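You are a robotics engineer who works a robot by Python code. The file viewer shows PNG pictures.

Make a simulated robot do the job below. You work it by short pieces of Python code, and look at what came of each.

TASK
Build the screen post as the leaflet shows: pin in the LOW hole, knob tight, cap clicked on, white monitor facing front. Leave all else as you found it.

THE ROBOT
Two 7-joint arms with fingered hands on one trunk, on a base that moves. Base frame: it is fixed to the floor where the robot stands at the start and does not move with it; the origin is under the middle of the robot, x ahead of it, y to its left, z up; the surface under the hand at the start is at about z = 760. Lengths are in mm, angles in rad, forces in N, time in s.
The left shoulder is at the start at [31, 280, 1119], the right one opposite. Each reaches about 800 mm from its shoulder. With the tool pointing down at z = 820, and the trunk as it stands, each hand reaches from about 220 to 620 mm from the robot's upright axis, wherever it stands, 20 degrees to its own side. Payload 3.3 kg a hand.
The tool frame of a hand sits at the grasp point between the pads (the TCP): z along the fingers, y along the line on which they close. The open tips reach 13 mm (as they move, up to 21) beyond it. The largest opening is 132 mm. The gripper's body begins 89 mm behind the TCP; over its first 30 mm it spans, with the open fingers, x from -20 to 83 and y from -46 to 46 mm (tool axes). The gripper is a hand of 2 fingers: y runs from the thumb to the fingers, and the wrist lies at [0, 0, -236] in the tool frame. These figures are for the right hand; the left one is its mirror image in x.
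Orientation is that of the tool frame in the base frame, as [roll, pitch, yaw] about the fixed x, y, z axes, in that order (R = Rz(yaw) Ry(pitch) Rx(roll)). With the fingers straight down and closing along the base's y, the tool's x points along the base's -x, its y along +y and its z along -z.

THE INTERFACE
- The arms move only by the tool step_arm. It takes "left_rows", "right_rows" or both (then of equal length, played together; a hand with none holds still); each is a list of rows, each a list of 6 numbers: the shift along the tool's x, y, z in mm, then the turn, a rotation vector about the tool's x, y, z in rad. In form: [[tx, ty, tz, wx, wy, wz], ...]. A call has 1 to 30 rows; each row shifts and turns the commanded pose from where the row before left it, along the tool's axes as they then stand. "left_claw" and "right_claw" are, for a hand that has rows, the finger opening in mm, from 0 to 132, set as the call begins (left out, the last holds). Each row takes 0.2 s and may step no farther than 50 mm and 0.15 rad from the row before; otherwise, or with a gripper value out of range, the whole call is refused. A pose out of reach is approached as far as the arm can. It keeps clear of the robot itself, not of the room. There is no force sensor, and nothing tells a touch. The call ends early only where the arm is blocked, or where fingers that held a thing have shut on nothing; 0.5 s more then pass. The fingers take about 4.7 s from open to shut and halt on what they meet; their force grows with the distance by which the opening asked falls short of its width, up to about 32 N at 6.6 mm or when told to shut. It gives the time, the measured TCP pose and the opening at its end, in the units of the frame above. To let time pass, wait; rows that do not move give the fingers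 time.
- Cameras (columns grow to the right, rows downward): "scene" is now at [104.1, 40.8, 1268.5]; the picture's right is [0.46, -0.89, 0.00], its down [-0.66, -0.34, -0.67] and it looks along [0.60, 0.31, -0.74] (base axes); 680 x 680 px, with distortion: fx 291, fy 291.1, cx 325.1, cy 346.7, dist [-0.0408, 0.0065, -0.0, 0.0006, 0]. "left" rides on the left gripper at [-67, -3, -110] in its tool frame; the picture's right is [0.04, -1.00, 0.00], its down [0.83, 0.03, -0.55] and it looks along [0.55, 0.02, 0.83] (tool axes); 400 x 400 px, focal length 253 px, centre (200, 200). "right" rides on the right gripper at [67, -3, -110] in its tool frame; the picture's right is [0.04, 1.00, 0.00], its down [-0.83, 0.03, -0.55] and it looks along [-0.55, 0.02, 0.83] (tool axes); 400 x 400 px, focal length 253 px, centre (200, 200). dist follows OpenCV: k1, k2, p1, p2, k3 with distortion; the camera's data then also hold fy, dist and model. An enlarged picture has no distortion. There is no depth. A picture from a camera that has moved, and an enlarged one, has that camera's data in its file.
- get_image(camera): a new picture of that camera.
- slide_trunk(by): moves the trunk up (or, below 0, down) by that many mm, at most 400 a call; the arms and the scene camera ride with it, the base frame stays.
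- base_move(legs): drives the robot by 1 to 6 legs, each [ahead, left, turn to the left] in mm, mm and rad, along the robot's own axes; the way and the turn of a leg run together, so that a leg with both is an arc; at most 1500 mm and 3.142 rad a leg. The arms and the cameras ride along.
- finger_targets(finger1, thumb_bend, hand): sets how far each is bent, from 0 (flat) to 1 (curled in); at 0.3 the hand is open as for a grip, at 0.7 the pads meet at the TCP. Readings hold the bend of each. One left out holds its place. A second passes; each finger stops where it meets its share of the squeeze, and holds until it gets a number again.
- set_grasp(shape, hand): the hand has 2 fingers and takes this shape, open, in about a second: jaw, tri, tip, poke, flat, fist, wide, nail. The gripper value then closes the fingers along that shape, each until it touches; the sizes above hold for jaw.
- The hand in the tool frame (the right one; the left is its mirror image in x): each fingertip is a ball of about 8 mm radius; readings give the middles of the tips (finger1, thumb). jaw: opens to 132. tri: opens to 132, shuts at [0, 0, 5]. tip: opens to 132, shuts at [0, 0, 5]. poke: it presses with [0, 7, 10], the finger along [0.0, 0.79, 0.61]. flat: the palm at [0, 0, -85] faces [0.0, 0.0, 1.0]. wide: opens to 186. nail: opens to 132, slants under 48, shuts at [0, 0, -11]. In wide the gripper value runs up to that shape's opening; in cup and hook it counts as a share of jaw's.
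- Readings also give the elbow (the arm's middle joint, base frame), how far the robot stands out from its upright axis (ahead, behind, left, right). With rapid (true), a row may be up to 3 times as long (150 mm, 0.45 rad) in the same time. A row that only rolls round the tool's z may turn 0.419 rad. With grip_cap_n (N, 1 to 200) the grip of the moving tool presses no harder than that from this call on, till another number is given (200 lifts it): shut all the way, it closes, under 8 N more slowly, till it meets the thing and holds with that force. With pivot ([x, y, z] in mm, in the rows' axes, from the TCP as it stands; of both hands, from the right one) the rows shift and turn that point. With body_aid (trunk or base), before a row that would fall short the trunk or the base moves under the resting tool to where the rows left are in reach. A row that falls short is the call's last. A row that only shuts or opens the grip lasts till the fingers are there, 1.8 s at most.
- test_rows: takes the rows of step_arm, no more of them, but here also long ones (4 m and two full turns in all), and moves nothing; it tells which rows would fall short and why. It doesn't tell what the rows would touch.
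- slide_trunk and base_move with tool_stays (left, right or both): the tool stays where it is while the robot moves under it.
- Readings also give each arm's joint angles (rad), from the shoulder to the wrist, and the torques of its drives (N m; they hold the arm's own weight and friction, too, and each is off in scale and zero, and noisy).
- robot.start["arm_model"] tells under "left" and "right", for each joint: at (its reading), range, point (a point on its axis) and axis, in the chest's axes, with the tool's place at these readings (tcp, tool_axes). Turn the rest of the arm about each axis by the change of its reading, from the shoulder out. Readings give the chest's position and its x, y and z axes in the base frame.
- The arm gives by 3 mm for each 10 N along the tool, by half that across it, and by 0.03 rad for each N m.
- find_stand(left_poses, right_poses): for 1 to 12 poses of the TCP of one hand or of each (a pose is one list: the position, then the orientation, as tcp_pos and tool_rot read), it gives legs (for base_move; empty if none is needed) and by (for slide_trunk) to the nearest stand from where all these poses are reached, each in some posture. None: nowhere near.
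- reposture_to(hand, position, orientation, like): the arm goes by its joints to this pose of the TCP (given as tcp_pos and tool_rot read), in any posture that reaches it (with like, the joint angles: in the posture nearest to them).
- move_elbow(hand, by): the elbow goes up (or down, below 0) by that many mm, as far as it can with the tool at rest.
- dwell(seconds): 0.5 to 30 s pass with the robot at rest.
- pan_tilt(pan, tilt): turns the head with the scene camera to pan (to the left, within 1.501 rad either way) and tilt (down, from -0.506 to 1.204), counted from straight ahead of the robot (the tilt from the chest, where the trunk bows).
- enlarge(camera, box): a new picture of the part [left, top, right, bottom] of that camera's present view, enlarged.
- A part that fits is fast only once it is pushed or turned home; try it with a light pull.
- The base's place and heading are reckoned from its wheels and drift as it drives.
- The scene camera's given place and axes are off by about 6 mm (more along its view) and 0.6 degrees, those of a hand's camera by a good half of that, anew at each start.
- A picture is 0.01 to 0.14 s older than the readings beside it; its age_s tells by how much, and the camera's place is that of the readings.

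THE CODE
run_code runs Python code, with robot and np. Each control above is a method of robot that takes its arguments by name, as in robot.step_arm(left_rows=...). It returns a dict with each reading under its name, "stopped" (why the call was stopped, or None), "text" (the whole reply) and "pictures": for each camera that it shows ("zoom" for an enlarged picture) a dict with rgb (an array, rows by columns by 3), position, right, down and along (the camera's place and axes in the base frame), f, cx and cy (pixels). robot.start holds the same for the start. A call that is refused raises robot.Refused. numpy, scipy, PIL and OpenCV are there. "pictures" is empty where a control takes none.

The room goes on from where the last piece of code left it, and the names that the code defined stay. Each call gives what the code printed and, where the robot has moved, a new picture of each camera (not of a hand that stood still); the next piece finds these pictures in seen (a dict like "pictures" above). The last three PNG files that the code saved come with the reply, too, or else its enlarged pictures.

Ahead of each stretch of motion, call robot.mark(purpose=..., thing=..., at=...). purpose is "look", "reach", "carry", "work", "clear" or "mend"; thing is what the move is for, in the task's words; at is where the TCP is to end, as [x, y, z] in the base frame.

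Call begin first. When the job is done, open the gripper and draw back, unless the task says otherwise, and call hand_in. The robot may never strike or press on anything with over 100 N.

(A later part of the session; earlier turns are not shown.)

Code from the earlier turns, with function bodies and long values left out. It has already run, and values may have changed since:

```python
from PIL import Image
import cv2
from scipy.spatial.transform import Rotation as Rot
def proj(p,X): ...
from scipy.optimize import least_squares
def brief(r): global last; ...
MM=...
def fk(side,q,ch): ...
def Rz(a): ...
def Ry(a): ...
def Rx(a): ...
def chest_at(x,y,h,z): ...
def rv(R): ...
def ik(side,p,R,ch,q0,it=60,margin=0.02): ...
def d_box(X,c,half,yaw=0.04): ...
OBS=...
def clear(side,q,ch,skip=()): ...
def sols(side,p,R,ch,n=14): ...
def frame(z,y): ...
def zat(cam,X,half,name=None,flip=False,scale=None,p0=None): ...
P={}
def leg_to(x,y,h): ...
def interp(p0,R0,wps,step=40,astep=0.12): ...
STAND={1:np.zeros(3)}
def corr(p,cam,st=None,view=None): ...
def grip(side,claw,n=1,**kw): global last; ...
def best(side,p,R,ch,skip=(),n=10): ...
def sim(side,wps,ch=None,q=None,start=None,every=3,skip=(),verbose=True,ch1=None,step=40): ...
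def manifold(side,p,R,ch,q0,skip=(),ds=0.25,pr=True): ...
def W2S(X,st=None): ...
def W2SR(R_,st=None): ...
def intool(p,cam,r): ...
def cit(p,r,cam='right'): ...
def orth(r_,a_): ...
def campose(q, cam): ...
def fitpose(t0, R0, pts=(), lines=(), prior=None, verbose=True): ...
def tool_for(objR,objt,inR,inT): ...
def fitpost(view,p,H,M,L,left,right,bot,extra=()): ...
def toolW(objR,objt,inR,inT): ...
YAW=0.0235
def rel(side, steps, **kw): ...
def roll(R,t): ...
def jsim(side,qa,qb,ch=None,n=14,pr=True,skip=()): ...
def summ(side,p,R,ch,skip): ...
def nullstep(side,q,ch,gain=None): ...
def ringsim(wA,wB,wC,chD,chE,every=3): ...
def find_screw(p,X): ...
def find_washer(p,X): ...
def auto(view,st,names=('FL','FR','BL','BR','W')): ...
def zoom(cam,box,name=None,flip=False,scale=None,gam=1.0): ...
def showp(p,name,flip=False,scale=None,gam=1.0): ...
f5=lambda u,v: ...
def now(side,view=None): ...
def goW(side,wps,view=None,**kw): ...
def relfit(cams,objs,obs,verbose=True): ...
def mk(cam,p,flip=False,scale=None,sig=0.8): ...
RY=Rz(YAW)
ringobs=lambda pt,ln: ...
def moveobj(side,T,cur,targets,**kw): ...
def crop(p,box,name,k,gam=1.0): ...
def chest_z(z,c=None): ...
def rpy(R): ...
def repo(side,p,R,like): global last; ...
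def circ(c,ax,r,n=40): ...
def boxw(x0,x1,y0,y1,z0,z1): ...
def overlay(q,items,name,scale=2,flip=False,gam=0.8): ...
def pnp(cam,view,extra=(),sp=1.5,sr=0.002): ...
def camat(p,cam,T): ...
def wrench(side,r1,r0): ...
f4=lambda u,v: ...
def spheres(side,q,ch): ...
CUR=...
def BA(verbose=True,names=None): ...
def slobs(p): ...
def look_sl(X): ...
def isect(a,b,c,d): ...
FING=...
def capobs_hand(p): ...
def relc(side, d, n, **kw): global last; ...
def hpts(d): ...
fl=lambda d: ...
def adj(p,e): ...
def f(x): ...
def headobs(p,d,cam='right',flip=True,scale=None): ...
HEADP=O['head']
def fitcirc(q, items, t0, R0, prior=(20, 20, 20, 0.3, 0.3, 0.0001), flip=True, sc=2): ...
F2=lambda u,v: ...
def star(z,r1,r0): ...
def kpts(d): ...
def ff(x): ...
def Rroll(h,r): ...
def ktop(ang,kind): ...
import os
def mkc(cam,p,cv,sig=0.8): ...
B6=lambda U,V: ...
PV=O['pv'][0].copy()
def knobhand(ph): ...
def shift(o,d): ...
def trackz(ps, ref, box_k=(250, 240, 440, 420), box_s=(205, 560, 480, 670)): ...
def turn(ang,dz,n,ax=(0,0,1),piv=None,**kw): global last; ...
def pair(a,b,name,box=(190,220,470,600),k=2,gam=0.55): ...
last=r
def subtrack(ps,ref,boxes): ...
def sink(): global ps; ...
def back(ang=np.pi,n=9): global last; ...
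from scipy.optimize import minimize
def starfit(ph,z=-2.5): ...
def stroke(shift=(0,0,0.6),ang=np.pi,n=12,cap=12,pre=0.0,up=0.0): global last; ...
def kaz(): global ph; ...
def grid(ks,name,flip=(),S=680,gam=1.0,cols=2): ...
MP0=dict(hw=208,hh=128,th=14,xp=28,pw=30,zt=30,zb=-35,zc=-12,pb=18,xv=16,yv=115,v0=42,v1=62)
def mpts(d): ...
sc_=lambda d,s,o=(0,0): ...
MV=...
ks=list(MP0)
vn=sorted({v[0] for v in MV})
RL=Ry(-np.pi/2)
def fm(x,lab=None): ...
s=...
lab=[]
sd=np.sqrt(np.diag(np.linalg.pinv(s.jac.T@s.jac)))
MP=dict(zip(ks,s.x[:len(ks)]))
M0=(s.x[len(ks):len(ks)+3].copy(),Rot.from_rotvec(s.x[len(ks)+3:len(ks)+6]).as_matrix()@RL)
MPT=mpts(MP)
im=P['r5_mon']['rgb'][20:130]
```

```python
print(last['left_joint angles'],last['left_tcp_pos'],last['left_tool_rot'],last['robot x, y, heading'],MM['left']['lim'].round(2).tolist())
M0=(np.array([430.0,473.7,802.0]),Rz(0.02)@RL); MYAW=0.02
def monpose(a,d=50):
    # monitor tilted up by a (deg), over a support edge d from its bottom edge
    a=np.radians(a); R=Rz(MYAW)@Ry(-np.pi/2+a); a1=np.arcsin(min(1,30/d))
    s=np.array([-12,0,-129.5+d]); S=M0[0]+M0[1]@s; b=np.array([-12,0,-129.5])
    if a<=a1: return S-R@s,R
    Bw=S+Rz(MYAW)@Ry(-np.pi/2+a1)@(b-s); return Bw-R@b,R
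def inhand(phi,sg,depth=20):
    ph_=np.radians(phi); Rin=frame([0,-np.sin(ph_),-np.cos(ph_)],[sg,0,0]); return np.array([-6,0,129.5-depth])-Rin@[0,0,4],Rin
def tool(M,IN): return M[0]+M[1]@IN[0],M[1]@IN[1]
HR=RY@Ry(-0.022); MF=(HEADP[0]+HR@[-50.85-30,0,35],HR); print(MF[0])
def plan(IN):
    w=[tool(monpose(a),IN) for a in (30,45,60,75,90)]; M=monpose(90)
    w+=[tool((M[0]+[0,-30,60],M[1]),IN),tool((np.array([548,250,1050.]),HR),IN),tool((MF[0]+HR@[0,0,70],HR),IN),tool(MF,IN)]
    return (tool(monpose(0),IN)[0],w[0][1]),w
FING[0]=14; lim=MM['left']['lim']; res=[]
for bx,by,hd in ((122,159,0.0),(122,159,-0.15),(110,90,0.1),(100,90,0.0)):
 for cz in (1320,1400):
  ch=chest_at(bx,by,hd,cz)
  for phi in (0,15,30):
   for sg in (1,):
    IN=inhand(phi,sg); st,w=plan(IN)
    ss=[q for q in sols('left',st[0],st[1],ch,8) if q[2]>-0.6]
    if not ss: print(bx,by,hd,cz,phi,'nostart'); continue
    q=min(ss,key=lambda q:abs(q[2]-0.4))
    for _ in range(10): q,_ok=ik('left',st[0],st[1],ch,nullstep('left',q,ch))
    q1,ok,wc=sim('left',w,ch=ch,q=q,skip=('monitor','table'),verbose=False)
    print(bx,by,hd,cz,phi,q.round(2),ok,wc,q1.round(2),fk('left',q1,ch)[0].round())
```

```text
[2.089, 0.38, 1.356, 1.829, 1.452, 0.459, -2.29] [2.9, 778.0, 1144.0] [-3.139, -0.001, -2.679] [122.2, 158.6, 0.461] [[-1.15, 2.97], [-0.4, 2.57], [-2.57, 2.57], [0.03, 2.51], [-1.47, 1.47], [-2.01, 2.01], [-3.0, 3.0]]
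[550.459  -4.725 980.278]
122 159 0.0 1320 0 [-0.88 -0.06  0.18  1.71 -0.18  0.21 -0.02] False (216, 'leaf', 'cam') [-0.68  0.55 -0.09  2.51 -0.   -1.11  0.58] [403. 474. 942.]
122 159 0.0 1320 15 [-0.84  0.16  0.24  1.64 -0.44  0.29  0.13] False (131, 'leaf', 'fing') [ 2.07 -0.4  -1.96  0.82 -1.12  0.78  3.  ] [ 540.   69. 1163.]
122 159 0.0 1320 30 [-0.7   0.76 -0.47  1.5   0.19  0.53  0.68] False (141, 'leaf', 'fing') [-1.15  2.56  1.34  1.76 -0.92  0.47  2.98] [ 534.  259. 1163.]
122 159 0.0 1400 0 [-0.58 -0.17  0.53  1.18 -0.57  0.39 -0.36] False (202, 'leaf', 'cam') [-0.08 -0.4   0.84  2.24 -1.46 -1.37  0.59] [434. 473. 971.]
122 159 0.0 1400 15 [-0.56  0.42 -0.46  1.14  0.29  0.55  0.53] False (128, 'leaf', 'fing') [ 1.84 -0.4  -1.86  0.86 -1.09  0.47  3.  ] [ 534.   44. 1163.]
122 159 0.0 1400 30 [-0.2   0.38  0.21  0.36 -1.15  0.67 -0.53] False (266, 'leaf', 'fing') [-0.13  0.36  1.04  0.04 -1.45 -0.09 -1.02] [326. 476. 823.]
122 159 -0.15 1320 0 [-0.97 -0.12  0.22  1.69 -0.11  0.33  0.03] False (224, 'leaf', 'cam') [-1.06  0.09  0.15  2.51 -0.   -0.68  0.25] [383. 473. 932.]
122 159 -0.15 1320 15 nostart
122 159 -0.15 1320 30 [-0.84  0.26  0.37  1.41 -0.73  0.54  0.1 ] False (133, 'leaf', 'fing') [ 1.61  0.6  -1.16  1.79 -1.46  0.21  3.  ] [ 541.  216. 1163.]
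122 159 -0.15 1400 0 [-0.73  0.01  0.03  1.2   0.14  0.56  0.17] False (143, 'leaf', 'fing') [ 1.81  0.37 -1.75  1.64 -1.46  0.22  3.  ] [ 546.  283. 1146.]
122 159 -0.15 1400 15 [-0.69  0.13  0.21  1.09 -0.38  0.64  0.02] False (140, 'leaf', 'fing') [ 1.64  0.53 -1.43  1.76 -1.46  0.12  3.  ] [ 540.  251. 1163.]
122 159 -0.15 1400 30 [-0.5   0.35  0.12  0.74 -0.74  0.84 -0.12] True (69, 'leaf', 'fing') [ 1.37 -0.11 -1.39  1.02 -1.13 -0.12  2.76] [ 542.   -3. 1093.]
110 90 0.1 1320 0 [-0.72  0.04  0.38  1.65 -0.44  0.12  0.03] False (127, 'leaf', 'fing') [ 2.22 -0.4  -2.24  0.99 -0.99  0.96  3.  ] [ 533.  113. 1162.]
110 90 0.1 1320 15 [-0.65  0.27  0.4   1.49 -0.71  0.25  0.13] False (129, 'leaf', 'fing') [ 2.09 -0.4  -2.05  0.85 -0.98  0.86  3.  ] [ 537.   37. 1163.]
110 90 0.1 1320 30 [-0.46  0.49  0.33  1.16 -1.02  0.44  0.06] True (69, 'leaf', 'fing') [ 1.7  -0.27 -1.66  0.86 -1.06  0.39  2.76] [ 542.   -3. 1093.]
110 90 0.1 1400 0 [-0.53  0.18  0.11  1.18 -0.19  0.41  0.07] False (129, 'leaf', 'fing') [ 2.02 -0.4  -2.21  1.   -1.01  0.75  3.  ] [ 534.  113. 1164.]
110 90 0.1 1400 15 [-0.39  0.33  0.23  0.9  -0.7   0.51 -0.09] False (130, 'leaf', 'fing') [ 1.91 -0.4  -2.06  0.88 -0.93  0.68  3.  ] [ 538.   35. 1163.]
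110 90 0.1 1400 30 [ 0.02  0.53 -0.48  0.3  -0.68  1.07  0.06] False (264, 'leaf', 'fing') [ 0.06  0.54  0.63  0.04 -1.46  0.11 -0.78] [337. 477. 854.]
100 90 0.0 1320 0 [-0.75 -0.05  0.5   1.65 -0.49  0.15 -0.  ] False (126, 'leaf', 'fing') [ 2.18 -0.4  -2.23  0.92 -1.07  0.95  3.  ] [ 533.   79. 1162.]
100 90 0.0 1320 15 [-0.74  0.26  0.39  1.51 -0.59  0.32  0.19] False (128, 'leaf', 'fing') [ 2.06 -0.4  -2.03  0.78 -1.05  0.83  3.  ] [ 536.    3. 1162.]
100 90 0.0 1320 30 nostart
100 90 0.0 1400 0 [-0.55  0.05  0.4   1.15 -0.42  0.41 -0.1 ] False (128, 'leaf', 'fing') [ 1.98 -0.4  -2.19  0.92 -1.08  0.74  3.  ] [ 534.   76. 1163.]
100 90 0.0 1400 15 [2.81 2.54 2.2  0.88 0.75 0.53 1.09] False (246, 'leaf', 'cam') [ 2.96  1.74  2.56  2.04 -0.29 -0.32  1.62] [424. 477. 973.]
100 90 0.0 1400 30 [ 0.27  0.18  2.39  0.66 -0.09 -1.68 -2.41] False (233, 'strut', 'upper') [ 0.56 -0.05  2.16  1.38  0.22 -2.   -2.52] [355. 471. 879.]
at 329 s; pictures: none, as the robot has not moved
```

```python
import time
def run(side,q,ch,start,wps,step=30,astep=0.12,skip=('monitor','table'),chk=False):
    path=interp(start[0],start[1],wps,step,astep); Q=[q]; wc=(1e9,)
    for p,R in path:
        q,ok=ik(side,p,R,ch,nullstep(side,q,ch),margin=0.003); Q.append(q)
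        if chk: wc=min(wc,clear(side,q,ch,skip))
        if not ok: return np.array(Q),False,wc
    return np.array(Q),True,wc
def marg(side,Q):
    lim=MM[side]['lim']; return np.minimum(Q-lim[:,0],lim[:,1]-Q).min(0)
t0=time.time(); res=[]
for bx,by,hd in ((120,60,0.1),(120,100,0.2),(120,30,0.25),(80,60,0.0),(120,0,0.0),(60,0,0.1)):
 for cz in (1230,1290):
  ch=chest_at(bx,by,hd,cz); ch2=chest_at(bx,by,hd,cz+150)
  for phi in (20,30,40):
    IN=inhand(phi,1); st,w=plan(IN)
    q,ok=ik('left',st[0],st[1],ch,np.array([-0.5,0.5,0.3,1.4,-0.7,0.3,0.1]))
    if not ok: print(bx,by,hd,cz,phi,'nostart'); continue
    for _ in range(6): q,_ok=ik('left',st[0],st[1],ch,nullstep('left',q,ch))
    QA,okA,_=run('left',q,ch,st,w[:5])
    if not okA: print(bx,by,hd,cz,phi,'A fails',QA[-1].round(2)); continue
    QB,okB,_=run('left',QA[-1],ch2,(w[4][0]+[0,0,150],w[4][1]),w[6:])
    print(bx,by,hd,cz,phi,'A',marg('left',QA).round(2),np.abs(np.diff(QA,axis=0)).max().round(2),'B',okB,marg('left',QB).round(2),np.abs(np.diff(QB,axis=0)).max().round(2))
print(time.time()-t0)
```

```text
120 60 0.1 1230 20 A [0.06 0.   1.73 0.2  0.39 1.01 0.8 ] 0.31 B False [0.   0.   1.47 0.98 0.45 1.01 0.45] 0.16
120 60 0.1 1230 30 A [0.04 0.05 1.76 0.4  0.32 0.8  0.7 ] 0.33 B False [0.   0.   1.54 0.9  0.74 0.8  0.27] 0.15
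120 60 0.1 1230 40 A [0.45 0.94 0.   0.5  0.   0.47 1.2 ] 0.6 B True [1.17 0.42 0.   0.5  0.09 0.47 0.24] 0.3
120 60 0.1 1290 20 A [0.35 0.84 0.63 0.36 0.   1.35 1.14] 0.49 B True [1.31 0.03 0.63 0.57 0.   1.35 0.25] 0.24
120 60 0.1 1290 30 A [0.43 0.89 0.21 0.46 0.   0.8  1.35] 0.76 B True [1.31 0.24 0.21 0.46 0.   0.8  0.32] 0.36
120 60 0.1 1290 40 A [0.58 0.91 0.07 0.35 0.   0.48 1.2 ] 0.71 B True [1.37 0.38 0.07 0.35 0.   0.48 0.43] 0.46
120 100 0.2 1230 20 A [0.41 0.65 0.3  0.14 0.   1.   0.92] 0.6 B False [1.03 0.   0.3  0.51 0.   1.   0.  ] 0.34
120 100 0.2 1230 30 A [0.5  0.7  0.14 0.32 0.   0.71 1.12] 0.71 B False [1.13 0.   0.14 0.51 0.   0.71 0.  ] 0.35
120 100 0.2 1230 40 A [0.63 0.72 0.06 0.39 0.   0.45 1.12] 0.63 B True [1.24 0.08 0.06 0.39 0.   0.45 0.41] 0.39
120 100 0.2 1290 20 A [0.48 0.66 0.44 0.31 0.   1.15 1.06] 0.66 B False [1.17 0.   0.44 0.43 0.   1.15 0.03] 0.39
120 100 0.2 1290 30 A [0.57 0.72 0.22 0.48 0.   0.81 1.2 ] 0.8 B False [1.26 0.   0.22 0.48 0.08 0.81 0.  ] 0.45
120 100 0.2 1290 40 A [0.72 0.72 0.12 0.32 0.   0.51 1.05] 0.74 B True [1.39 0.   0.12 0.32 0.   0.51 0.57] 0.37
120 30 0.25 1230 20 A fails [ 1.93  0.37 -2.56  0.83 -0.65  1.17  2.22]
120 30 0.25 1230 30 A fails [ 1.88  0.48 -2.56  0.79 -0.27  1.32  2.48]
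120 30 0.25 1230 40 A fails [ 1.65  0.47 -2.56  0.44  0.01  1.62  2.65]
120 30 0.25 1290 20 A fails [ 1.68  0.25 -2.56  0.45 -0.85  1.27  1.96]
120 30 0.25 1290 30 A fails [ 1.71  0.44 -2.56  0.67 -0.23  1.3   2.44]
120 30 0.25 1290 40 A fails [ 1.54  0.47 -2.53  0.44  0.01  1.53  2.59]
80 60 0.0 1230 20 A [0.03 0.04 1.66 0.22 0.37 0.95 0.88] 0.33 B False [0.   0.   1.49 0.89 0.45 0.95 0.41] 0.18
80 60 0.0 1230 30 A [0.   0.1  1.69 0.42 0.32 0.75 0.75] 0.28 B False [0.   0.   1.57 0.87 0.76 0.75 0.21] 0.19
80 60 0.0 1230 40 A fails [-1.15  2.35  0.27  0.95  0.16  1.35  2.78]
80 60 0.0 1290 20 A [0.34 0.8  0.35 0.38 0.   1.09 1.14] 0.69 B True [1.29 0.06 0.35 0.44 0.   1.09 0.31] 0.39
80 60 0.0 1290 30 A [0.41 0.96 0.11 0.49 0.   0.74 1.22] 0.75 B True [1.28 0.3  0.11 0.49 0.13 0.74 0.35] 0.3
80 60 0.0 1290 40 A [0.53 0.98 0.05 0.26 0.   0.41 1.03] 0.72 B True [1.39 0.43 0.05 0.26 0.   0.41 0.49] 0.4
120 0 0.0 1230 20 A [0.   0.15 1.44 0.39 0.19 0.97 1.18] 0.35 B False [0.   0.   1.39 0.78 0.2  0.97 0.16] 0.19
120 0 0.0 1230 30 A [0.   0.17 1.5  0.61 0.2  0.66 1.09] 0.37 B False [0.   0.   1.48 0.73 0.58 0.66 0.04] 0.18
120 0 0.0 1230 40 A fails [-1.15  2.27  0.28  0.86 -0.19  1.46  2.38]
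120 0 0.0 1290 20 A [0.   0.2  1.68 0.52 0.31 1.01 0.92] 0.24 B False [0.   0.   1.68 0.77 0.74 1.01 0.19] 0.16
120 0 0.0 1290 30 A fails [-1.15  2.33  0.16  1.02 -0.11  1.19  2.43]
120 0 0.0 1290 40 A fails [ 1.59  0.75 -2.56  0.45 -0.63  1.56  1.92]
60 0 0.1 1230 20 A fails [ 1.94  0.58 -2.56  0.81 -0.79  1.08  2.02]
60 0 0.1 1230 30 A fails [ 1.9   0.68 -2.56  0.79 -0.42  1.25  2.26]
60 0 0.1 1230 40 A fails [ 1.7   0.7  -2.56  0.54  0.01  1.53  2.55]
60 0 0.1 1290 20 A fails [ 1.64  0.45 -2.56  0.37 -0.88  1.24  1.82]
60 0 0.1 1290 30 A fails [ 1.39  0.52 -2.56  0.04  0.18  1.62  2.68]
60 0 0.1 1290 40 A fails [ 1.51  0.68 -2.49  0.44  0.01  1.5   2.5 ]
2.3622708320617676
at 329 s; pictures: none, as the robot has not moved
```

```python
def plan(IN,e=27):
    t0_,R0_=tool(monpose(0),IN); best=max((R0_@Rx(sg*np.radians(e)) for sg in (1,-1)),key=lambda R:-R[2,2])
    pc=t0_+R0_@[0,0,4]; st=(pc-best@[0,0,4],best)
    w=[tool(monpose(a),IN) for a in (24,45,60,75,90)]; M=monpose(90)
    w+=[tool((M[0]+[0,-30,60],M[1]),IN),tool((np.array([535,250,1050.]),HR),IN),tool((MF[0]+HR@[-12,0,70],HR),IN),tool(MF,IN)]
    return st,w
res=[]
for bx,by,hd in ((122,159,0.461),(122,159,0.3),(60,159,0.0),(0,159,0),(60,260,0),(0,260,0),(0,360,0),(60,400,0),(122,300,0.3),(122,450,0.3),(122,520,0)):
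 for cz in (1200,1290):
  ch=chest_at(bx,by,hd,cz)
  for phi in (20,35,50):
    IN=inhand(phi,1); st,w=plan(IN)
    q,ok=ik('left',st[0],st[1],ch,np.array([-0.5,0.3,0.3,1.4,-0.3,0.5,0.1]))
    if not ok: continue
    for _ in range(6): q,_ok=ik('left',st[0],st[1],ch,nullstep('left',q,ch))
    QA,okA,_=run('left',q,ch,st,w[:5])
    if okA: print(bx,by,hd,cz,phi,'A',marg('left',QA).round(2),np.abs(np.diff(QA,axis=0)).max().round(2),QA[0].round(1),QA[-1].round(1))
```

```text
122 159 0.3 1200 20 A [0.41 0.38 0.16 0.   0.   0.79 0.69] 0.74 [-0.7  0.4  0.2  2.1 -0.6 -0.1  0.3] [ 1.9 -0.  -2.4  0.5 -1.3  1.2  1.9]
122 159 0.3 1200 35 A [0.55 0.52 0.16 0.24 0.   0.6  1.01] 0.66 [-0.6  0.7  0.1  2.  -0.7  0.1  0.4] [ 1.8  0.1 -2.4  0.5 -1.   1.4  2. ]
122 159 0.3 1200 50 A [0.79 0.57 0.19 0.29 0.   0.34 0.86] 0.62 [-0.4  0.9 -0.   1.8 -0.9  0.3  0.3] [ 1.6  0.2 -2.4  0.3 -0.7  1.7  2.1]
122 159 0.3 1290 20 A [0.51 0.43 0.36 0.24 0.   1.06 0.93] 0.78 [-0.6  0.4  0.   1.7 -0.5  0.1  0.1] [ 1.7  0.  -2.2  0.5 -1.2  0.9  1.8]
122 159 0.3 1290 35 A [0.7  0.53 0.23 0.41 0.   0.73 0.99] 0.74 [-0.4  0.6 -0.1  1.6 -0.7  0.2  0.1] [ 1.6  0.1 -2.3  0.4 -0.9  1.3  2. ]
122 159 0.3 1290 50 A [0.98 0.57 0.23 0.16 0.   0.4  0.55] 0.74 [-0.2  0.7 -0.3  1.4 -0.9  0.4  0. ] [ 1.4  0.2 -2.3  0.2 -0.3  1.6  2.5]
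60 159 0.0 1200 35 A [0.06 0.05 1.91 0.16 0.61 0.85 0.46] 0.26 [-0.9  0.5  0.3  2.  -0.6  0.1  0.4] [-1.1  2.5  0.6  1.1 -0.4  1.2  2.5]
60 159 0.0 1200 50 A [0.39 0.94 0.25 0.45 0.   0.49 1.16] 0.56 [-0.8  0.8  0.3  1.9 -0.7  0.3  0.3] [ 1.7  0.5 -2.3  0.5 -1.1  1.5  1.8]
60 159 0.0 1290 20 A [0.33 0.67 0.88 0.17 0.   1.5  0.85] 0.47 [-0.8  0.3  0.2  1.7 -0.4  0.2  0.1] [ 1.6  0.5 -1.7  0.7 -1.5  0.4  1.8]
60 159 0.0 1290 35 A [0.43 0.87 0.5  0.4  0.   0.96 1.17] 0.81 [-0.7  0.5  0.1  1.6 -0.5  0.3  0.1] [ 1.6  0.5 -2.1  0.5 -1.3  1.   1.7]
60 159 0.0 1290 50 A [0.63 0.91 0.34 0.35 0.   0.54 1.09] 0.76 [-0.5  0.7  0.   1.5 -0.7  0.4  0.1] [ 1.5  0.5 -2.2  0.4 -0.9  1.5  1.9]
60 260 0 1200 50 A [0.47 0.98 1.15 0.19 0.   1.27 0.9 ] 0.42 [-0.7  0.6  0.1  2.1 -0.7 -0.   0.3] [ 1.6  0.6 -1.4  0.8 -1.5  0.7  1.8]
60 260 0 1290 20 A [0.33 0.45 1.11 0.07 0.   1.1  0.49] 0.67 [-0.8  0.   0.   1.8 -0.3  0.  -0.1] [ 1.5  0.4 -1.5  0.9 -1.5  0.2  2.1]
60 260 0 1290 35 A [0.44 0.69 1.3  0.22 0.   1.58 0.88] 0.41 [-0.7  0.3  0.   1.8 -0.5  0.1  0. ] [ 1.4  0.5 -1.3  0.8 -1.5  0.3  1.9]
60 260 0 1290 50 A [0.61 0.84 1.06 0.43 0.   1.19 1.18] 0.65 [-0.5  0.5 -0.1  1.7 -0.6  0.2  0.1] [ 1.4  0.4 -1.5  0.5 -1.4  0.8  1.6]
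0 260 0 1200 35 A [0.56 0.6  0.2  0.14 0.   0.67 0.69] 0.75 [-0.6  0.4  0.1  2.1 -0.6 -0.2  0.3] [ 1.8  0.2 -2.4  0.4 -0.9  1.3  2.3]
0 260 0 1200 50 A [0.71 0.68 0.33 0.27 0.   0.52 0.67] 0.78 [-0.4  0.6  0.   2.  -0.7 -0.1  0.4] [ 1.6  0.3 -2.2  0.3 -0.7  1.5  2.3]
0 260 0 1290 20 A [0.54 0.46 0.11 0.24 0.   0.88 0.67] 1.12 [-0.6  0.1  0.   1.8 -0.3 -0.1 -0.1] [ 1.6  0.1 -2.5  0.4 -0.9  1.1  2.3]
0 260 0 1290 35 A [0.65 0.58 0.23 0.28 0.   0.74 0.69] 0.79 [-0.5  0.3 -0.   1.7 -0.5 -0.   0.1] [ 1.6  0.2 -2.3  0.3 -0.7  1.3  2.3]
0 260 0 1290 50 A [0.83 0.68 0.33 0.17 0.   0.55 0.3 ] 0.93 [-0.3  0.5 -0.1  1.6 -0.7  0.1  0.1] [ 1.4  0.3 -2.2  0.2 -0.1  1.5  2.7]
0 360 0 1200 35 A [0.59 0.41 0.35 0.12 0.   0.81 0.56] 0.96 [-0.6  0.1 -0.1  2.1 -0.4 -0.4 -0. ] [ 1.7  0.  -2.2  0.4 -1.   1.2  2.4]
0 360 0 1200 50 A [0.78 0.55 0.6  0.3  0.01 0.81 0.76] 0.87 [-0.4  0.4 -0.2  2.  -0.7 -0.3  0.3] [ 1.6  0.2 -2.   0.4 -0.9  1.2  2.2]
0 360 0 1290 20 A [0.53 0.   2.32 0.29 1.11 0.1  2.69] 0.4 [-0.6 -0.2 -0.2  1.7 -0.1 -0.1 -0.3] [ 1.1 -0.3  0.2  0.7  0.1 -1.8  0.1]
0 360 0 1290 35 A [0.67 0.39 0.36 0.24 0.   0.88 0.64] 1.22 [-0.5  0.1 -0.2  1.7 -0.4 -0.2 -0.1] [ 1.5 -0.  -2.2  0.3 -0.8  1.1  2.4]
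0 360 0 1290 50 A [0.83 0.51 0.51 0.23 0.05 0.78 0.64] 0.74 [-0.3  0.3 -0.2  1.6 -0.6 -0.1  0. ] [ 1.4  0.1 -2.1  0.3 -0.6  1.2  2.4]
60 400 0 1200 50 A [0.56 0.62 1.57 0.09 0.07 1.47 0.63] 0.34 [-0.6  0.2 -0.2  2.1 -0.6 -0.4  0. ] [ 1.4  0.4 -1.   1.  -1.4  0.3  2.2]
60 400 0 1290 35 A [0.47 0.37 1.54 0.23 0.   1.06 0.64] 0.54 [-0.7 -0.  -0.2  1.7 -0.3 -0.1 -0.3] [ 1.3  0.2 -1.   0.8 -1.4  0.   2.1]
60 400 0 1290 50 A [0.65 0.59 1.75 0.39 0.05 1.53 0.98] 0.39 [-0.5  0.2 -0.2  1.7 -0.5 -0.1 -0.1] [ 1.2  0.3 -0.8  0.7 -1.4  0.1  1.9]
122 300 0.3 1200 50 A [0.73 0.48 0.96 0.22 0.01 1.09 0.9 ] 0.53 [-0.4  0.6 -0.2  2.1 -0.8 -0.1  0.3] [ 1.6  0.1 -1.6  0.5 -1.4  0.9  1.8]
122 300 0.3 1290 20 A [0.41 0.3  0.96 0.13 0.   0.99 0.46] 0.84 [-0.7  0.1 -0.2  1.8 -0.4 -0.  -0.2] [ 1.6 -0.1 -1.6  0.6 -1.4  0.4  2. ]
122 300 0.3 1290 35 A [0.6  0.35 1.05 0.27 0.   1.44 0.89] 0.62 [-0.5  0.3 -0.2  1.8 -0.6 -0.  -0.1] [ 1.5 -0.1 -1.5  0.4 -1.4  0.5  1.7]
122 300 0.3 1290 50 A [0.82 0.43 0.8  0.39 0.01 1.01 1.18] 0.78 [-0.3  0.5 -0.3  1.7 -0.8  0.  -0. ] [ 1.5  0.  -1.8  0.4 -1.2  1.   1.8]
122 450 0.3 1200 35 A [0.35 0.13 1.05 0.11 0.   0.86 0.21] 1.53 [-0.8 -0.1 -0.4  2.1 -0.4 -0.4 -0.5] [ 1.7 -0.3 -1.5  0.6 -1.3  0.6  2.3]
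122 450 0.3 1200 50 A [0.64 0.28 1.44 0.21 0.03 1.33 0.69] 0.43 [-0.5  0.1 -0.4  2.1 -0.7 -0.5 -0.1] [ 1.5 -0.1 -1.1  0.7 -1.4  0.4  2.1]
122 450 0.3 1290 35 A [0.49 0.03 1.08 0.28 0.   0.86 0.72] 0.77 [-0.6 -0.1 -0.4  1.7 -0.4 -0.2 -0.5] [ 1.5 -0.4 -1.5  0.3 -1.3  0.4  2. ]
122 450 0.3 1290 50 A [0.72 0.16 1.28 0.29 0.02 1.36 1.08] 0.61 [-0.4  0.1 -0.5  1.7 -0.6 -0.2 -0.3] [ 1.4 -0.2 -1.3  0.3 -1.3  0.5  1.8]
122 520 0 1200 50 A [0.33 0.25 1.66 0.1  0.02 0.97 0.32] 0.79 [-0.8 -0.2 -0.4  2.  -0.3 -0.4 -0.5] [ 1.2  0.2 -0.9  1.4 -1.3 -0.   2.6]
122 520 0 1290 50 A [0.49 0.26 1.97 0.37 0.   1.09 0.8 ] 0.39 [-0.6 -0.1 -0.4  1.6 -0.3 -0.1 -0.5] [ 0.9  0.1 -0.6  1.2 -1.4 -0.3  2.2]
at 329 s; pictures: none, as the robot has not moved
```

```python
res=[]
for bx in (80,122):
 for by in (100,160,220,280):
  for hd in (0.1,-0.05,-0.2,-0.35):
   for cz in (1350,1400):
    ch=chest_at(bx,by,hd,cz)
    for phi in (25,38,50):
        IN=inhand(phi,1); st,w=plan(IN)
        q,ok=ik('left',st[0],st[1],ch,np.array([-0.5,0.3,0.1,1.0,-0.5,0.6,0.0]))
        if not ok: continue
        for _ in range(4): q,_ok=ik('left',st[0],st[1],ch,nullstep('left',q,ch))
        Q,ok,_=run('left',q,ch,st,w)
        if ok: res.append((np.abs(np.diff(Q,axis=0)).max(),bx,by,hd,cz,phi,marg('left',Q).round(2),Q[0].round(1),Q[-1].round(1)))
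res.sort(key=lambda r:r[0])
for r_ in res[:28]: print(round(r_[0],2),*r_[1:])
```

```text
0.2 122 280 -0.35 1400 50 [0.25 0.37 1.57 0.4  0.13 1.18 0.1 ] [-0.7  0.3 -0.1  1.  -0.4  0.7 -0.3] [ 1.  -0.  -1.   1.1 -0.9 -0.4  2.4]
0.21 122 280 -0.2 1400 50 [0.42 0.14 1.41 0.57 0.05 1.29 0.23] [-0.6  0.3 -0.1  1.1 -0.5  0.6 -0.3] [ 1.1 -0.3 -1.2  0.7 -0.8 -0.1  2.4]
0.21 122 280 -0.2 1350 50 [0.3  0.17 1.43 0.37 0.06 1.43 0.06] [-0.8  0.3 -0.   1.4 -0.5  0.4 -0.2] [ 1.2 -0.2 -1.1  0.8 -0.9 -0.2  2.5]
0.23 80 280 -0.35 1400 50 [0.36 0.33 1.53 0.6  0.08 1.25 0.24] [-0.6  0.3 -0.   1.1 -0.5  0.6 -0.2] [ 1.1 -0.1 -1.   0.8 -0.8 -0.2  2.3]
0.25 122 220 -0.2 1400 38 [0.28 0.24 1.32 0.45 0.   1.29 0.01] [-0.6  0.3 -0.   1.  -0.5  0.7 -0.2] [ 1.3 -0.2 -1.2  0.9 -1.  -0.2  2.6]
0.25 122 220 -0.35 1400 50 [0.23 0.55 1.64 0.32 0.13 1.01 0.1 ] [-0.6  0.4 -0.1  0.9 -0.5  0.9 -0.3] [ 0.9  0.2 -0.9  1.4 -1.  -0.4  2.5]
0.25 80 280 -0.35 1400 38 [0.27 0.1  1.25 0.35 0.05 1.38 0.03] [-0.7  0.1  0.1  1.1 -0.4  0.6 -0.2] [ 1.4 -0.3 -1.3  0.4 -0.9  0.   2.5]
0.25 80 280 -0.35 1350 50 [0.25 0.36 1.52 0.39 0.12 1.39 0.08] [-0.8  0.3  0.1  1.4 -0.5  0.5 -0.2] [ 1.2 -0.  -1.   0.9 -0.9 -0.2  2.5]
0.26 80 280 -0.2 1350 50 [0.42 0.   1.18 0.3  0.01 1.49 0.21] [-0.7  0.3 -0.   1.4 -0.5  0.4 -0.2] [ 1.4 -0.4 -1.4  0.3 -0.8  0.3  2.5]
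0.26 122 220 -0.2 1400 50 [0.4  0.38 1.48 0.53 0.01 1.13 0.23] [-0.5  0.4 -0.1  1.  -0.5  0.8 -0.3] [ 1.  -0.  -1.1  1.1 -0.9 -0.3  2.4]
0.27 122 220 -0.05 1350 38 [0.34 0.   0.88 0.35 0.   1.54 0.05] [-0.7  0.3  0.   1.4 -0.5  0.4 -0.1] [ 1.6 -0.4 -1.7  0.7 -0.8  0.3  2.9]
0.27 122 220 -0.2 1350 50 [0.26 0.38 1.51 0.48 0.03 1.27 0.06] [-0.8  0.4  0.   1.3 -0.6  0.6 -0.2] [ 1.1 -0.  -1.1  1.2 -1.  -0.3  2.6]
0.3 80 220 -0.2 1400 38 [0.4  0.12 1.16 0.49 0.   1.37 0.16] [-0.6  0.3  0.   1.  -0.5  0.6 -0.2] [ 1.4 -0.3 -1.4  0.5 -1.   0.1  2.5]
0.3 80 220 -0.35 1400 38 [0.23 0.44 1.38 0.48 0.06 1.26 0.02] [-0.7  0.2  0.1  1.  -0.4  0.7 -0.2] [ 1.2  0.  -1.2  1.  -1.  -0.2  2.6]
0.31 122 160 -0.05 1350 25 [0.24 0.   0.84 0.25 0.   1.51 0.  ] [-0.8  0.3  0.2  1.4 -0.5  0.5 -0.1] [ 1.7 -0.4 -1.7  0.7 -1.1  0.3  2.9]
0.32 80 220 -0.35 1400 50 [0.34 0.55 1.6  0.53 0.05 1.08 0.24] [-0.6  0.4 -0.   0.9 -0.5  0.8 -0.2] [ 1.   0.2 -1.   1.2 -0.9 -0.3  2.4]
0.32 80 220 -0.2 1350 38 [0.28 0.16 1.18 0.36 0.   1.51 0.06] [-0.7  0.3  0.1  1.4 -0.5  0.5 -0.1] [ 1.5 -0.2 -1.4  0.6 -1.   0.1  2.6]
0.32 122 220 -0.05 1350 50 [0.47 0.19 1.32 0.58 0.   1.37 0.2 ] [-0.6  0.5 -0.1  1.3 -0.6  0.5 -0.2] [ 1.3 -0.2 -1.2  0.9 -0.9 -0.   2.5]
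0.33 122 160 -0.2 1400 38 [0.27 0.47 1.38 0.48 0.   1.14 0.  ] [-0.6  0.4 -0.   0.9 -0.5  0.9 -0.2] [ 1.2  0.1 -1.2  1.3 -1.1 -0.3  2.7]
0.35 80 220 -0.2 1350 50 [0.4  0.36 1.4  0.6  0.   1.33 0.21] [-0.7  0.5  0.   1.3 -0.6  0.5 -0.1] [ 1.3 -0.  -1.2  0.9 -0.9 -0.1  2.5]
0.37 80 220 -0.35 1350 50 [0.2  0.56 1.6  0.48 0.13 1.22 0.07] [-0.8  0.4  0.1  1.3 -0.5  0.6 -0.1] [ 1.1  0.2 -1.   1.3 -1.  -0.3  2.6]
0.37 80 160 -0.2 1400 25 [0.3  0.17 0.98 0.45 0.   1.32 0.02] [-0.6  0.2  0.2  1.  -0.4  0.7 -0.1] [ 1.5 -0.2 -1.6  0.7 -1.1  0.1  2.7]
0.38 122 160 -0.05 1350 38 [0.33 0.26 1.26 0.48 0.   1.4  0.05] [-0.7  0.5  0.1  1.3 -0.6  0.6 -0.1] [ 1.4 -0.1 -1.3  1.  -1.1 -0.1  2.7]
0.39 122 220 -0.05 1400 50 [0.61 0.15 1.33 0.63 0.   1.23 0.35] [-0.4  0.5 -0.2  0.9 -0.6  0.7 -0.3] [ 1.2 -0.3 -1.2  0.8 -0.8 -0.   2.4]
0.39 122 160 -0.05 1400 38 [0.46 0.25 1.21 0.68 0.   1.25 0.15] [-0.5  0.5 -0.1  0.9 -0.6  0.8 -0.2] [ 1.3 -0.1 -1.4  1.  -1.  -0.1  2.6]
0.39 122 160 -0.2 1350 50 [0.25 0.57 1.57 0.45 0.   1.09 0.06] [-0.7  0.6  0.   1.2 -0.6  0.8 -0.2] [ 1.1  0.2 -1.   1.5 -1.1 -0.3  2.6]
0.39 122 100 -0.05 1400 25 [0.36 0.27 1.07 0.58 0.   1.2  0.01] [-0.5  0.4  0.   0.8 -0.5  0.8 -0.1] [ 1.5 -0.1 -1.5  1.  -1.2 -0.   2.8]
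0.4 122 160 -0.35 1400 50 [0.27 0.73 1.72 0.31 0.11 0.76 0.1 ] [-0.5  0.5 -0.2  0.6 -0.5  1.1 -0.2] [ 0.8  0.3 -0.8  1.6 -1.  -0.4  2.6]
at 329 s; pictures: none, as the robot has not moved
```

```python
SB=(118,205,-0.12); ch=chest_at(*SB,1390); PHI=43; IN=inhand(PHI,1,18); st,w=plan(IN)
q,ok=ik('left',st[0],st[1],ch,np.array([-0.5,0.3,0.1,1.0,-0.5,0.6,0.0])); Q,ok,wc=run('left',q,ch,st,w,chk=True); print(ok,wc,marg('left',Q).round(2),np.abs(np.diff(Q,axis=0)).max())
for q_ in Q[::4]: print(q_.round(2),fk('left',q_,ch)[0].round(),fk('left',q_,ch)[2][3].round())
hd_=st[1][:,2].copy(); hd_[2]=0; hd_/=np.linalg.norm(hd_); PRE=st[0]-hd_*65+[0,0,10]; print('pre',PRE,st[0])
qp,ok=ik('left',PRE,st[1],ch,Q[0]); print(ok,qp.round(2))
q0=np.array(last['left_joint angles'])
a=fk('left',q0,ch)[0]; b=PRE
for s_ in np.linspace(0,1,11):
    t,T_,pts,_=fk('left',q0+(qp-q0)*s_,ch); u=(b-a)/np.linalg.norm(b-a); print(round(s_,1),t.round(),'off',np.linalg.norm(np.cross(t-a,u)).round(),'elb',pts[3].round(),T_[:,2].round(2))
FING[0]=60
sim('left',[(PRE+[-10,60,120],st[1]),(PRE,st[1])],ch=ch,q=q0,every=2)
```

```text
True (70, 'leaf', 'fing') [0.39 0.25 1.31 0.58 0.   1.3  0.14] 0.29929292910840966
[-0.57  0.41 -0.07  1.07 -0.54  0.67 -0.21] [316. 474. 798.] [  66.  612. 1151.]
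[-0.72  0.44  0.19  1.46 -0.74  0.54  0.24] [346. 475. 890.] [  36.  628. 1177.]
[-0.68  0.57  0.36  1.89 -0.93  0.08  0.92] [398. 476. 949.] [  61.  663. 1189.]
[-0.18  0.85  0.15  1.81 -1.24 -0.    1.56] [472. 477. 990.] [ 192.  703. 1200.]
[ 0.76  0.86 -0.64  1.06 -1.46  0.2   1.65] [ 555.  479. 1004.] [ 352.  671. 1260.]
[ 0.84  0.94 -0.72  1.5  -1.39  0.23  2.1 ] [ 552.  424. 1076.] [ 351.  686. 1284.]
[ 1.    0.84 -0.84  1.8  -1.3   0.13  2.53] [ 537.  326. 1127.] [ 382.  661. 1295.]
[ 1.2   0.6  -0.99  1.84 -1.27 -0.01  2.82] [ 527.  224. 1164.] [ 429.  597. 1314.]
[ 1.27  0.25 -1.09  1.58 -1.22 -0.15  2.85] [ 527.  111. 1164.] [ 454.  496. 1320.]
[ 1.35 -0.13 -1.16  1.09 -1.12 -0.17  2.72] [ 528.   -3. 1164.] [ 442.  385. 1342.]
pre [267.453 517.219 807.816] [315.868 473.848 797.816]
True [-0.66  0.49 -0.07  1.   -0.56  0.84 -0.23]
0.0 [ 356.  788. 1218.] off 0.0 elb [ 408.  588. 1527.] [ 0.01 -0.   -1.  ]
0.1 [ 260.  876. 1254.] off 121.0 elb [ 434.  587. 1465.] [-0.43  0.29 -0.85]
0.2 [ 214.  936. 1353.] off 180.0 elb [ 444.  587. 1398.] [-0.73  0.51 -0.45]
0.3 [ 247.  959. 1470.] off 161.0 elb [ 437.  589. 1331.] [-0.77  0.63  0.08]
0.4 [ 354.  941. 1549.] off 86.0 elb [ 412.  592. 1268.] [-0.54  0.62  0.57]
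0.5 [ 499.  888. 1546.] off 129.0 elb [ 372.  597. 1213.] [-0.11  0.5   0.86]
0.6 [ 628.  811. 1447.] off 256.0 elb [ 319.  603. 1170.] [0.38 0.3  0.88]
0.7 [ 687.  724. 1272.] off 334.0 elb [ 256.  610. 1142.] [0.77 0.06 0.64]
0.8 [ 641.  641. 1069.] off 320.0 elb [ 187.  618. 1133.] [ 0.95 -0.19  0.25]
0.9 [491. 571. 897.] off 201.0 elb [ 118.  625. 1142.] [ 0.9  -0.41 -0.15]
1.0 [267. 517. 808.] off 0.0 elb [  53.  632. 1170.] [ 0.66 -0.59 -0.45]
0 [ 351.  778. 1203.] True [ 2.09  0.36  1.37  1.98  1.4   0.38 -2.52] elb [ 410.  583. 1528.] (360, 'monitor', 'fing')
2 [ 341.  757. 1174.] True [ 2.15  0.39  1.44  2.22  1.3   0.21 -2.97] elb [ 399.  593. 1537.] (325, 'monitor', 'fing')
3 [ 336.  746. 1160.] False [ 2.01  0.42  1.43  2.2   1.46  0.15 -3.  ] elb [ 416.  597. 1503.] (312, 'monitor', 'fing')
worst (312, 'monitor', 'fing') n 24
at 329 s; pictures: none, as the robot has not moved
```

```python
rng=np.random.default_rng(0); lim=MM['left']['lim']; t0=time.time(); p0,R0=fk('left',q0,ch)[:2]; best=[]
def cost(Q):
    F=[fk('left',q,ch) for q in Q]; L=sum(np.linalg.norm(a[0]-b[0]) for a,b in zip(F,F[1:])); A_=sum(np.linalg.norm(rv(a[1]@b[1].T)) for a,b in zip(F,F[1:])); J=np.abs(np.diff(Q,axis=0)).sum(); return L+150*A_+30*J,L,A_,J
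APP=(PRE+[-10,20,70],st[1])
n=0
while time.time()-t0<25:
    n+=1
    s_=rng.uniform(0,1,7); qm=np.clip(q0+(qp-q0)*s_+rng.normal(0,0.3,7)+np.array([0,0,0,0,0,rng.uniform(-1.2,1.2),0]),lim[:,0]+.15,lim[:,1]-.15); pm,Rm_=fk('left',qm,ch)[:2]
    if pm[2]<900 or pm[1]<480 or np.linalg.norm(pm-p0)+np.linalg.norm(pm-PRE)>1000: continue
    Q,ok,_=run('left',q0,ch,(p0,R0),[(pm,Rm_),APP,(PRE,st[1])],step=40)
    if ok and np.abs(Q[-1]-qp).max()<1.0: best.append((*cost(Q),np.abs(np.diff(Q,axis=0)).max(),marg('left',Q).min(),pm,Rm_,Q))
best.sort(key=lambda b:b[0]); print(n,len(best))
for b in best[:10]: print(np.round(b[:6],2),b[6].round(),b[7][:,2].round(2),b[8][-1].round(2))
```

```text
1478 112
[1733.02  699.86    2.91   19.87    0.8     0.  ] [ 496.  831. 1095.] [ 0.29  0.78 -0.56] [-0.46  0.39  0.35  0.56 -1.27  0.64 -0.87]
[1759.68  586.32    4.14   18.4     0.42    0.  ] [ 431.  786. 1111.] [0.03 0.97 0.25] [-0.66  0.6  -0.43  1.07  0.02  0.87  0.19]
[1793.14  771.73    3.13   18.4     0.36    0.  ] [459. 895. 988.] [ 0.23  0.87 -0.43] [-0.46  0.39  0.35  0.55 -1.27  0.63 -0.88]
[1796.8   615.37    3.72   20.8     0.64    0.  ] [ 455.  770. 1060.] [0.76 0.63 0.14] [-0.46  0.39  0.35  0.56 -1.27  0.64 -0.87]
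[1801.42  543.25    4.32   20.31    0.38    0.  ] [ 352.  757. 1039.] [0.13 0.95 0.27] [-0.6   0.65 -0.71  1.03  0.41  0.85  0.48]
[1845.47  729.25    3.85   17.93    0.35    0.  ] [ 512.  824. 1186.] [ 0.39  0.92 -0.09] [-0.6   0.43  0.12  0.88 -0.88  0.78 -0.48]
[1862.98  772.84    3.27   20.      0.61    0.  ] [ 578.  743. 1057.] [ 0.72  0.69 -0.08] [-0.45  0.39  0.35  0.55 -1.27  0.63 -0.88]
[1906.68  573.91    5.07   19.09    0.45    0.  ] [ 324.  795. 1248.] [0.15 0.69 0.71] [-0.57  0.41  0.2   0.8  -1.01  0.74 -0.6 ]
[1915.97  710.89    4.2    19.19    0.35    0.  ] [ 339.  910. 1023.] [0.15 0.92 0.36] [-0.5   0.39  0.31  0.65 -1.19  0.67 -0.78]
[1928.86  730.78    3.87   20.6     0.36    0.  ] [366. 883. 944.] [-0.12  0.98 -0.13] [-0.45  0.39  0.35  0.55 -1.27  0.63 -0.88]
at 329 s; pictures: none, as the robot has not moved
```

```python
APP=(PRE+[-12,12,45],st[1]); qa_,ok=ik('left',APP[0],APP[1],ch,qp); print(qa_.round(2))
OBS['green']=lambda X:d_box(X,[600,1300,700],[340,610,90],0.02)
def leg(a,b,n=8): return np.array([a+(b-a)*s for s in np.linspace(0,1,n+1)])
def off(Q):
    X=np.array([fk('left',q,ch)[0] for q in Q]); a,b=X[0],X[-1]; s=np.clip((X-a)@(b-a)/((b-a)@(b-a)),0,1); return np.linalg.norm(X-a-np.outer(s,b-a),axis=1).max(),min(a[2],b[2])-X[:,2].min(),X
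def c2(qm):
    A_,B_=leg(q0,qm),leg(qm,qa_); o1,s1,X1=off(A_); o2,s2,X2=off(B_)
    return cost(np.vstack([A_,B_[1:]]))[0]+5*(max(0,o1-140)+max(0,o2-140)+max(0,s1-10)+max(0,s2-3))+3000*np.maximum(0,0.12-np.minimum(qm-lim[:,0],lim[:,1]-qm))[[0,1,2,3,5,6]].sum()+3000*max(0,abs(qm[4])-1.4)+5*max(0,900-X1[:,2].min())
t0=time.time(); out=[]
for b in (best[0],best[2]):
    Qb=b[8]; s=minimize(c2,Qb[len(Qb)//3],method='Powell',options=dict(maxfev=900,xtol=.02,ftol=1e-3)); out.append((s.fun,s.x)); print(s.fun,s.x.round(2),time.time()-t0)
qm=min(out,key=lambda o:o[0])[1]; FING[0]=132
print(cost(np.vstack([leg(q0,qm),leg(qm,qa_)[1:]])),off(leg(q0,qm))[:2],off(leg(qm,qa_))[:2])
for q in np.vstack([leg(q0,qm,5),leg(qm,qa_,8)[1:]]):
    t,T_,pts,_=fk('left',q,ch); print(t.round(),T_[:,2].round(2),'elb',pts[3].round(),clear('left',q,ch))
```

```text
[-0.87  0.5   0.1   1.28 -0.59  0.75 -0.18]
2159.2548423903327 [ 0.48 -0.21  1.23  1.68  0.45 -0.5  -0.85] 1.4284636974334717
2006.0571364102793 [ 0.78 -0.28  0.86  1.03  1.4   0.62 -0.42] 5.754390716552734
(np.float64(2006.0571364102793), np.float64(969.5235027961467), np.float64(4.679607860829599), np.float64(11.1530818163231)) (np.float64(83.86886520599415), np.float64(0.0)) (np.float64(115.39269849650681), np.float64(0.0))
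[ 356.  788. 1218.] [ 0.01 -0.   -1.  ] elb [ 408.  588. 1527.] (372, 'monitor', 'fing')
[ 357.  825. 1239.] [-0.29  0.25 -0.92] elb [ 445.  547. 1471.] (381, 'monitor', 'fing')
[ 389.  839. 1251.] [-0.49  0.49 -0.72] elb [ 462.  507. 1402.] (359, 'bwall', 'wrist')
[ 437.  827. 1234.] [-0.54  0.7  -0.47] elb [ 456.  468. 1329.] (296, 'bwall', 'wrist')
[ 480.  790. 1179.] [-0.44  0.86 -0.24] elb [ 427.  431. 1259.] (274, 'bwall', 'wrist')
[ 496.  732. 1092.] [-0.24  0.96 -0.11] elb [ 377.  397. 1202.] (185, 'monitor', 'fing')
[ 508.  788. 1094.] [-0.06  0.99  0.11] elb [ 341.  428. 1160.] (189, 'monitor', 'wrist')
[ 529.  817. 1098.] [0.2  0.94 0.28] elb [ 296.  460. 1128.] (152, 'monitor', 'wrist')
[ 553.  814. 1088.] [0.48 0.8  0.37] elb [ 244.  493. 1108.] (122, 'monitor', 'wrist')
[ 567.  781. 1056.] [0.75 0.57 0.33] elb [ 189.  525. 1103.] (97, 'monitor', 'wrist')
[ 555.  725. 1001.] [0.94 0.28 0.18] elb [ 135.  557. 1111.] (77, 'monitor', 'wrist')
[500. 656. 934.] [ 1.   -0.03 -0.04] elb [  86.  588. 1132.] (30, 'monitor', 'fing')
[397. 588. 876.] [ 0.9  -0.33 -0.28] elb [  44.  617. 1165.] (-34, 'monitor', 'fing')
[255. 529. 853.] [ 0.66 -0.59 -0.45] elb [  13.  644. 1206.] (21, 'table', 'fing')
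at 329 s; pictures: none, as the robot has not moved
```

```python
FING[0]=45
# check the ride of both arms
qr=np.array(last['right_joint angles']); OBS['head']=lambda X:np.minimum(d_box(X,[582,-3.5,977],[7,37,31],YAW),d_box(X,[622,-3,982],[30,19,35],YAW))
for s_ in np.linspace(0,1,6):
    c_=chest_at(122+(SB[0]-122)*s_,159+(SB[1]-159)*s_,0.461+(SB[2]-0.461)*s_,1390); print(fk('right',qr,c_)[0].round(),clear('right',qr,c_),clear('left',q0,c_))
r=robot.slide_trunk(by=70); last=r; print(r['stopped'],r['chest position'],r['right_tcp_pos'],r['right_joint angles'])
P['s89']=zat('scene',W2S(PV+[-10,0,-10]),26,None); showp(P['s89'],'a.png',False,1,0.65); auto('s89',CUR,('FL','FR','BL','BR'))
P['r89']=zat('right',W2S(PV+[-5,0,-10]),95,None); showp(P['r89'],'b.png',True,2,0.7); auto('r89',CUR,('FL','FR','BL','BR'))
if r['right_tcp_pos'][2]>1070:
    robot.mark(purpose='reach',thing='monitor',at=W2S(st[0]).round().tolist())
    r=robot.base_move(legs=[leg_to(*SB)]); brief(r); CUR+=1; STAND[CUR]=STAND[CUR-1].copy()
    r=robot.pan_tilt(pan=0.45,tilt=0.95); last=r
    auto('s90',CUR,('FL','FR','BL','BR')); os.remove('z.png')
```

```text
[ 629.    2. 1084.] (27, 'post', 'fing') (457, 'monitor', 'fing')
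[ 607.  -47. 1084.] (55, 'head', 'fing') (426, 'monitor', 'fing')
[ 578.  -93. 1084.] (75, 'leaf', 'fing') (403, 'monitor', 'fing')
[ 543. -135. 1084.] (51, 'leaf', 'fing') (388, 'monitor', 'fing')
[ 502. -172. 1084.] (43, 'leaf', 'fing') (382, 'monitor', 'fing')
[ 456. -205. 1084.] (44, 'leaf', 'fing') (378, 'monitor', 'fing')
None [124.2, 161.0, 1390.5] [630.9, 0.6, 1079.7] [1.674, 0.913, -1.738, 1.754, -1.463, 0.017, 2.855]
s89 found (mm off) {'FL': array([ 0.5, -0.2]), 'BL': array([ 0.6, -0.5])}
r89 found (mm off) {'FL': array([-0.1, -1.9]), 'BL': array([ 0.2, -1.8])}
stopped: None t 332.6
left [356.6, 787.3, 1214.1] [-3.141, -0.001, 3.021] w 131.8 elb [407.7, 587.9, 1526.1] 
   q [2.079, 0.38, 1.353, 1.826, 1.459, 0.456, -2.283] tq [10.46, -3.56, -4.08, -1.44, 0.07, -0.07, 0.06]
right [454.9, -208.1, 1081.1] [3.112, -0.003, 1.006] w 45.1 elb [273.9, -309.6, 1407.5] 
   q [1.676, 0.913, -1.737, 1.756, -1.464, 0.017, 2.857] tq [11.56, -1.88, 5.86, -0.77, -0.03, 0.06, -0.13]
base [115.6, 204.9, -0.12] chest [120.6, 205.2, 1389.5] [0.9928, -0.1198, -0.0041] trunk [-672.0, 89.0] out [448.0, 308.0, 689.0, 561.0]
s90 found (mm off) {'FL': array([1.2, 0. ]), 'BL': array([1.5, 0.1])}
at 334 s; pictures: scene, right, left, a.png, b.png
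```

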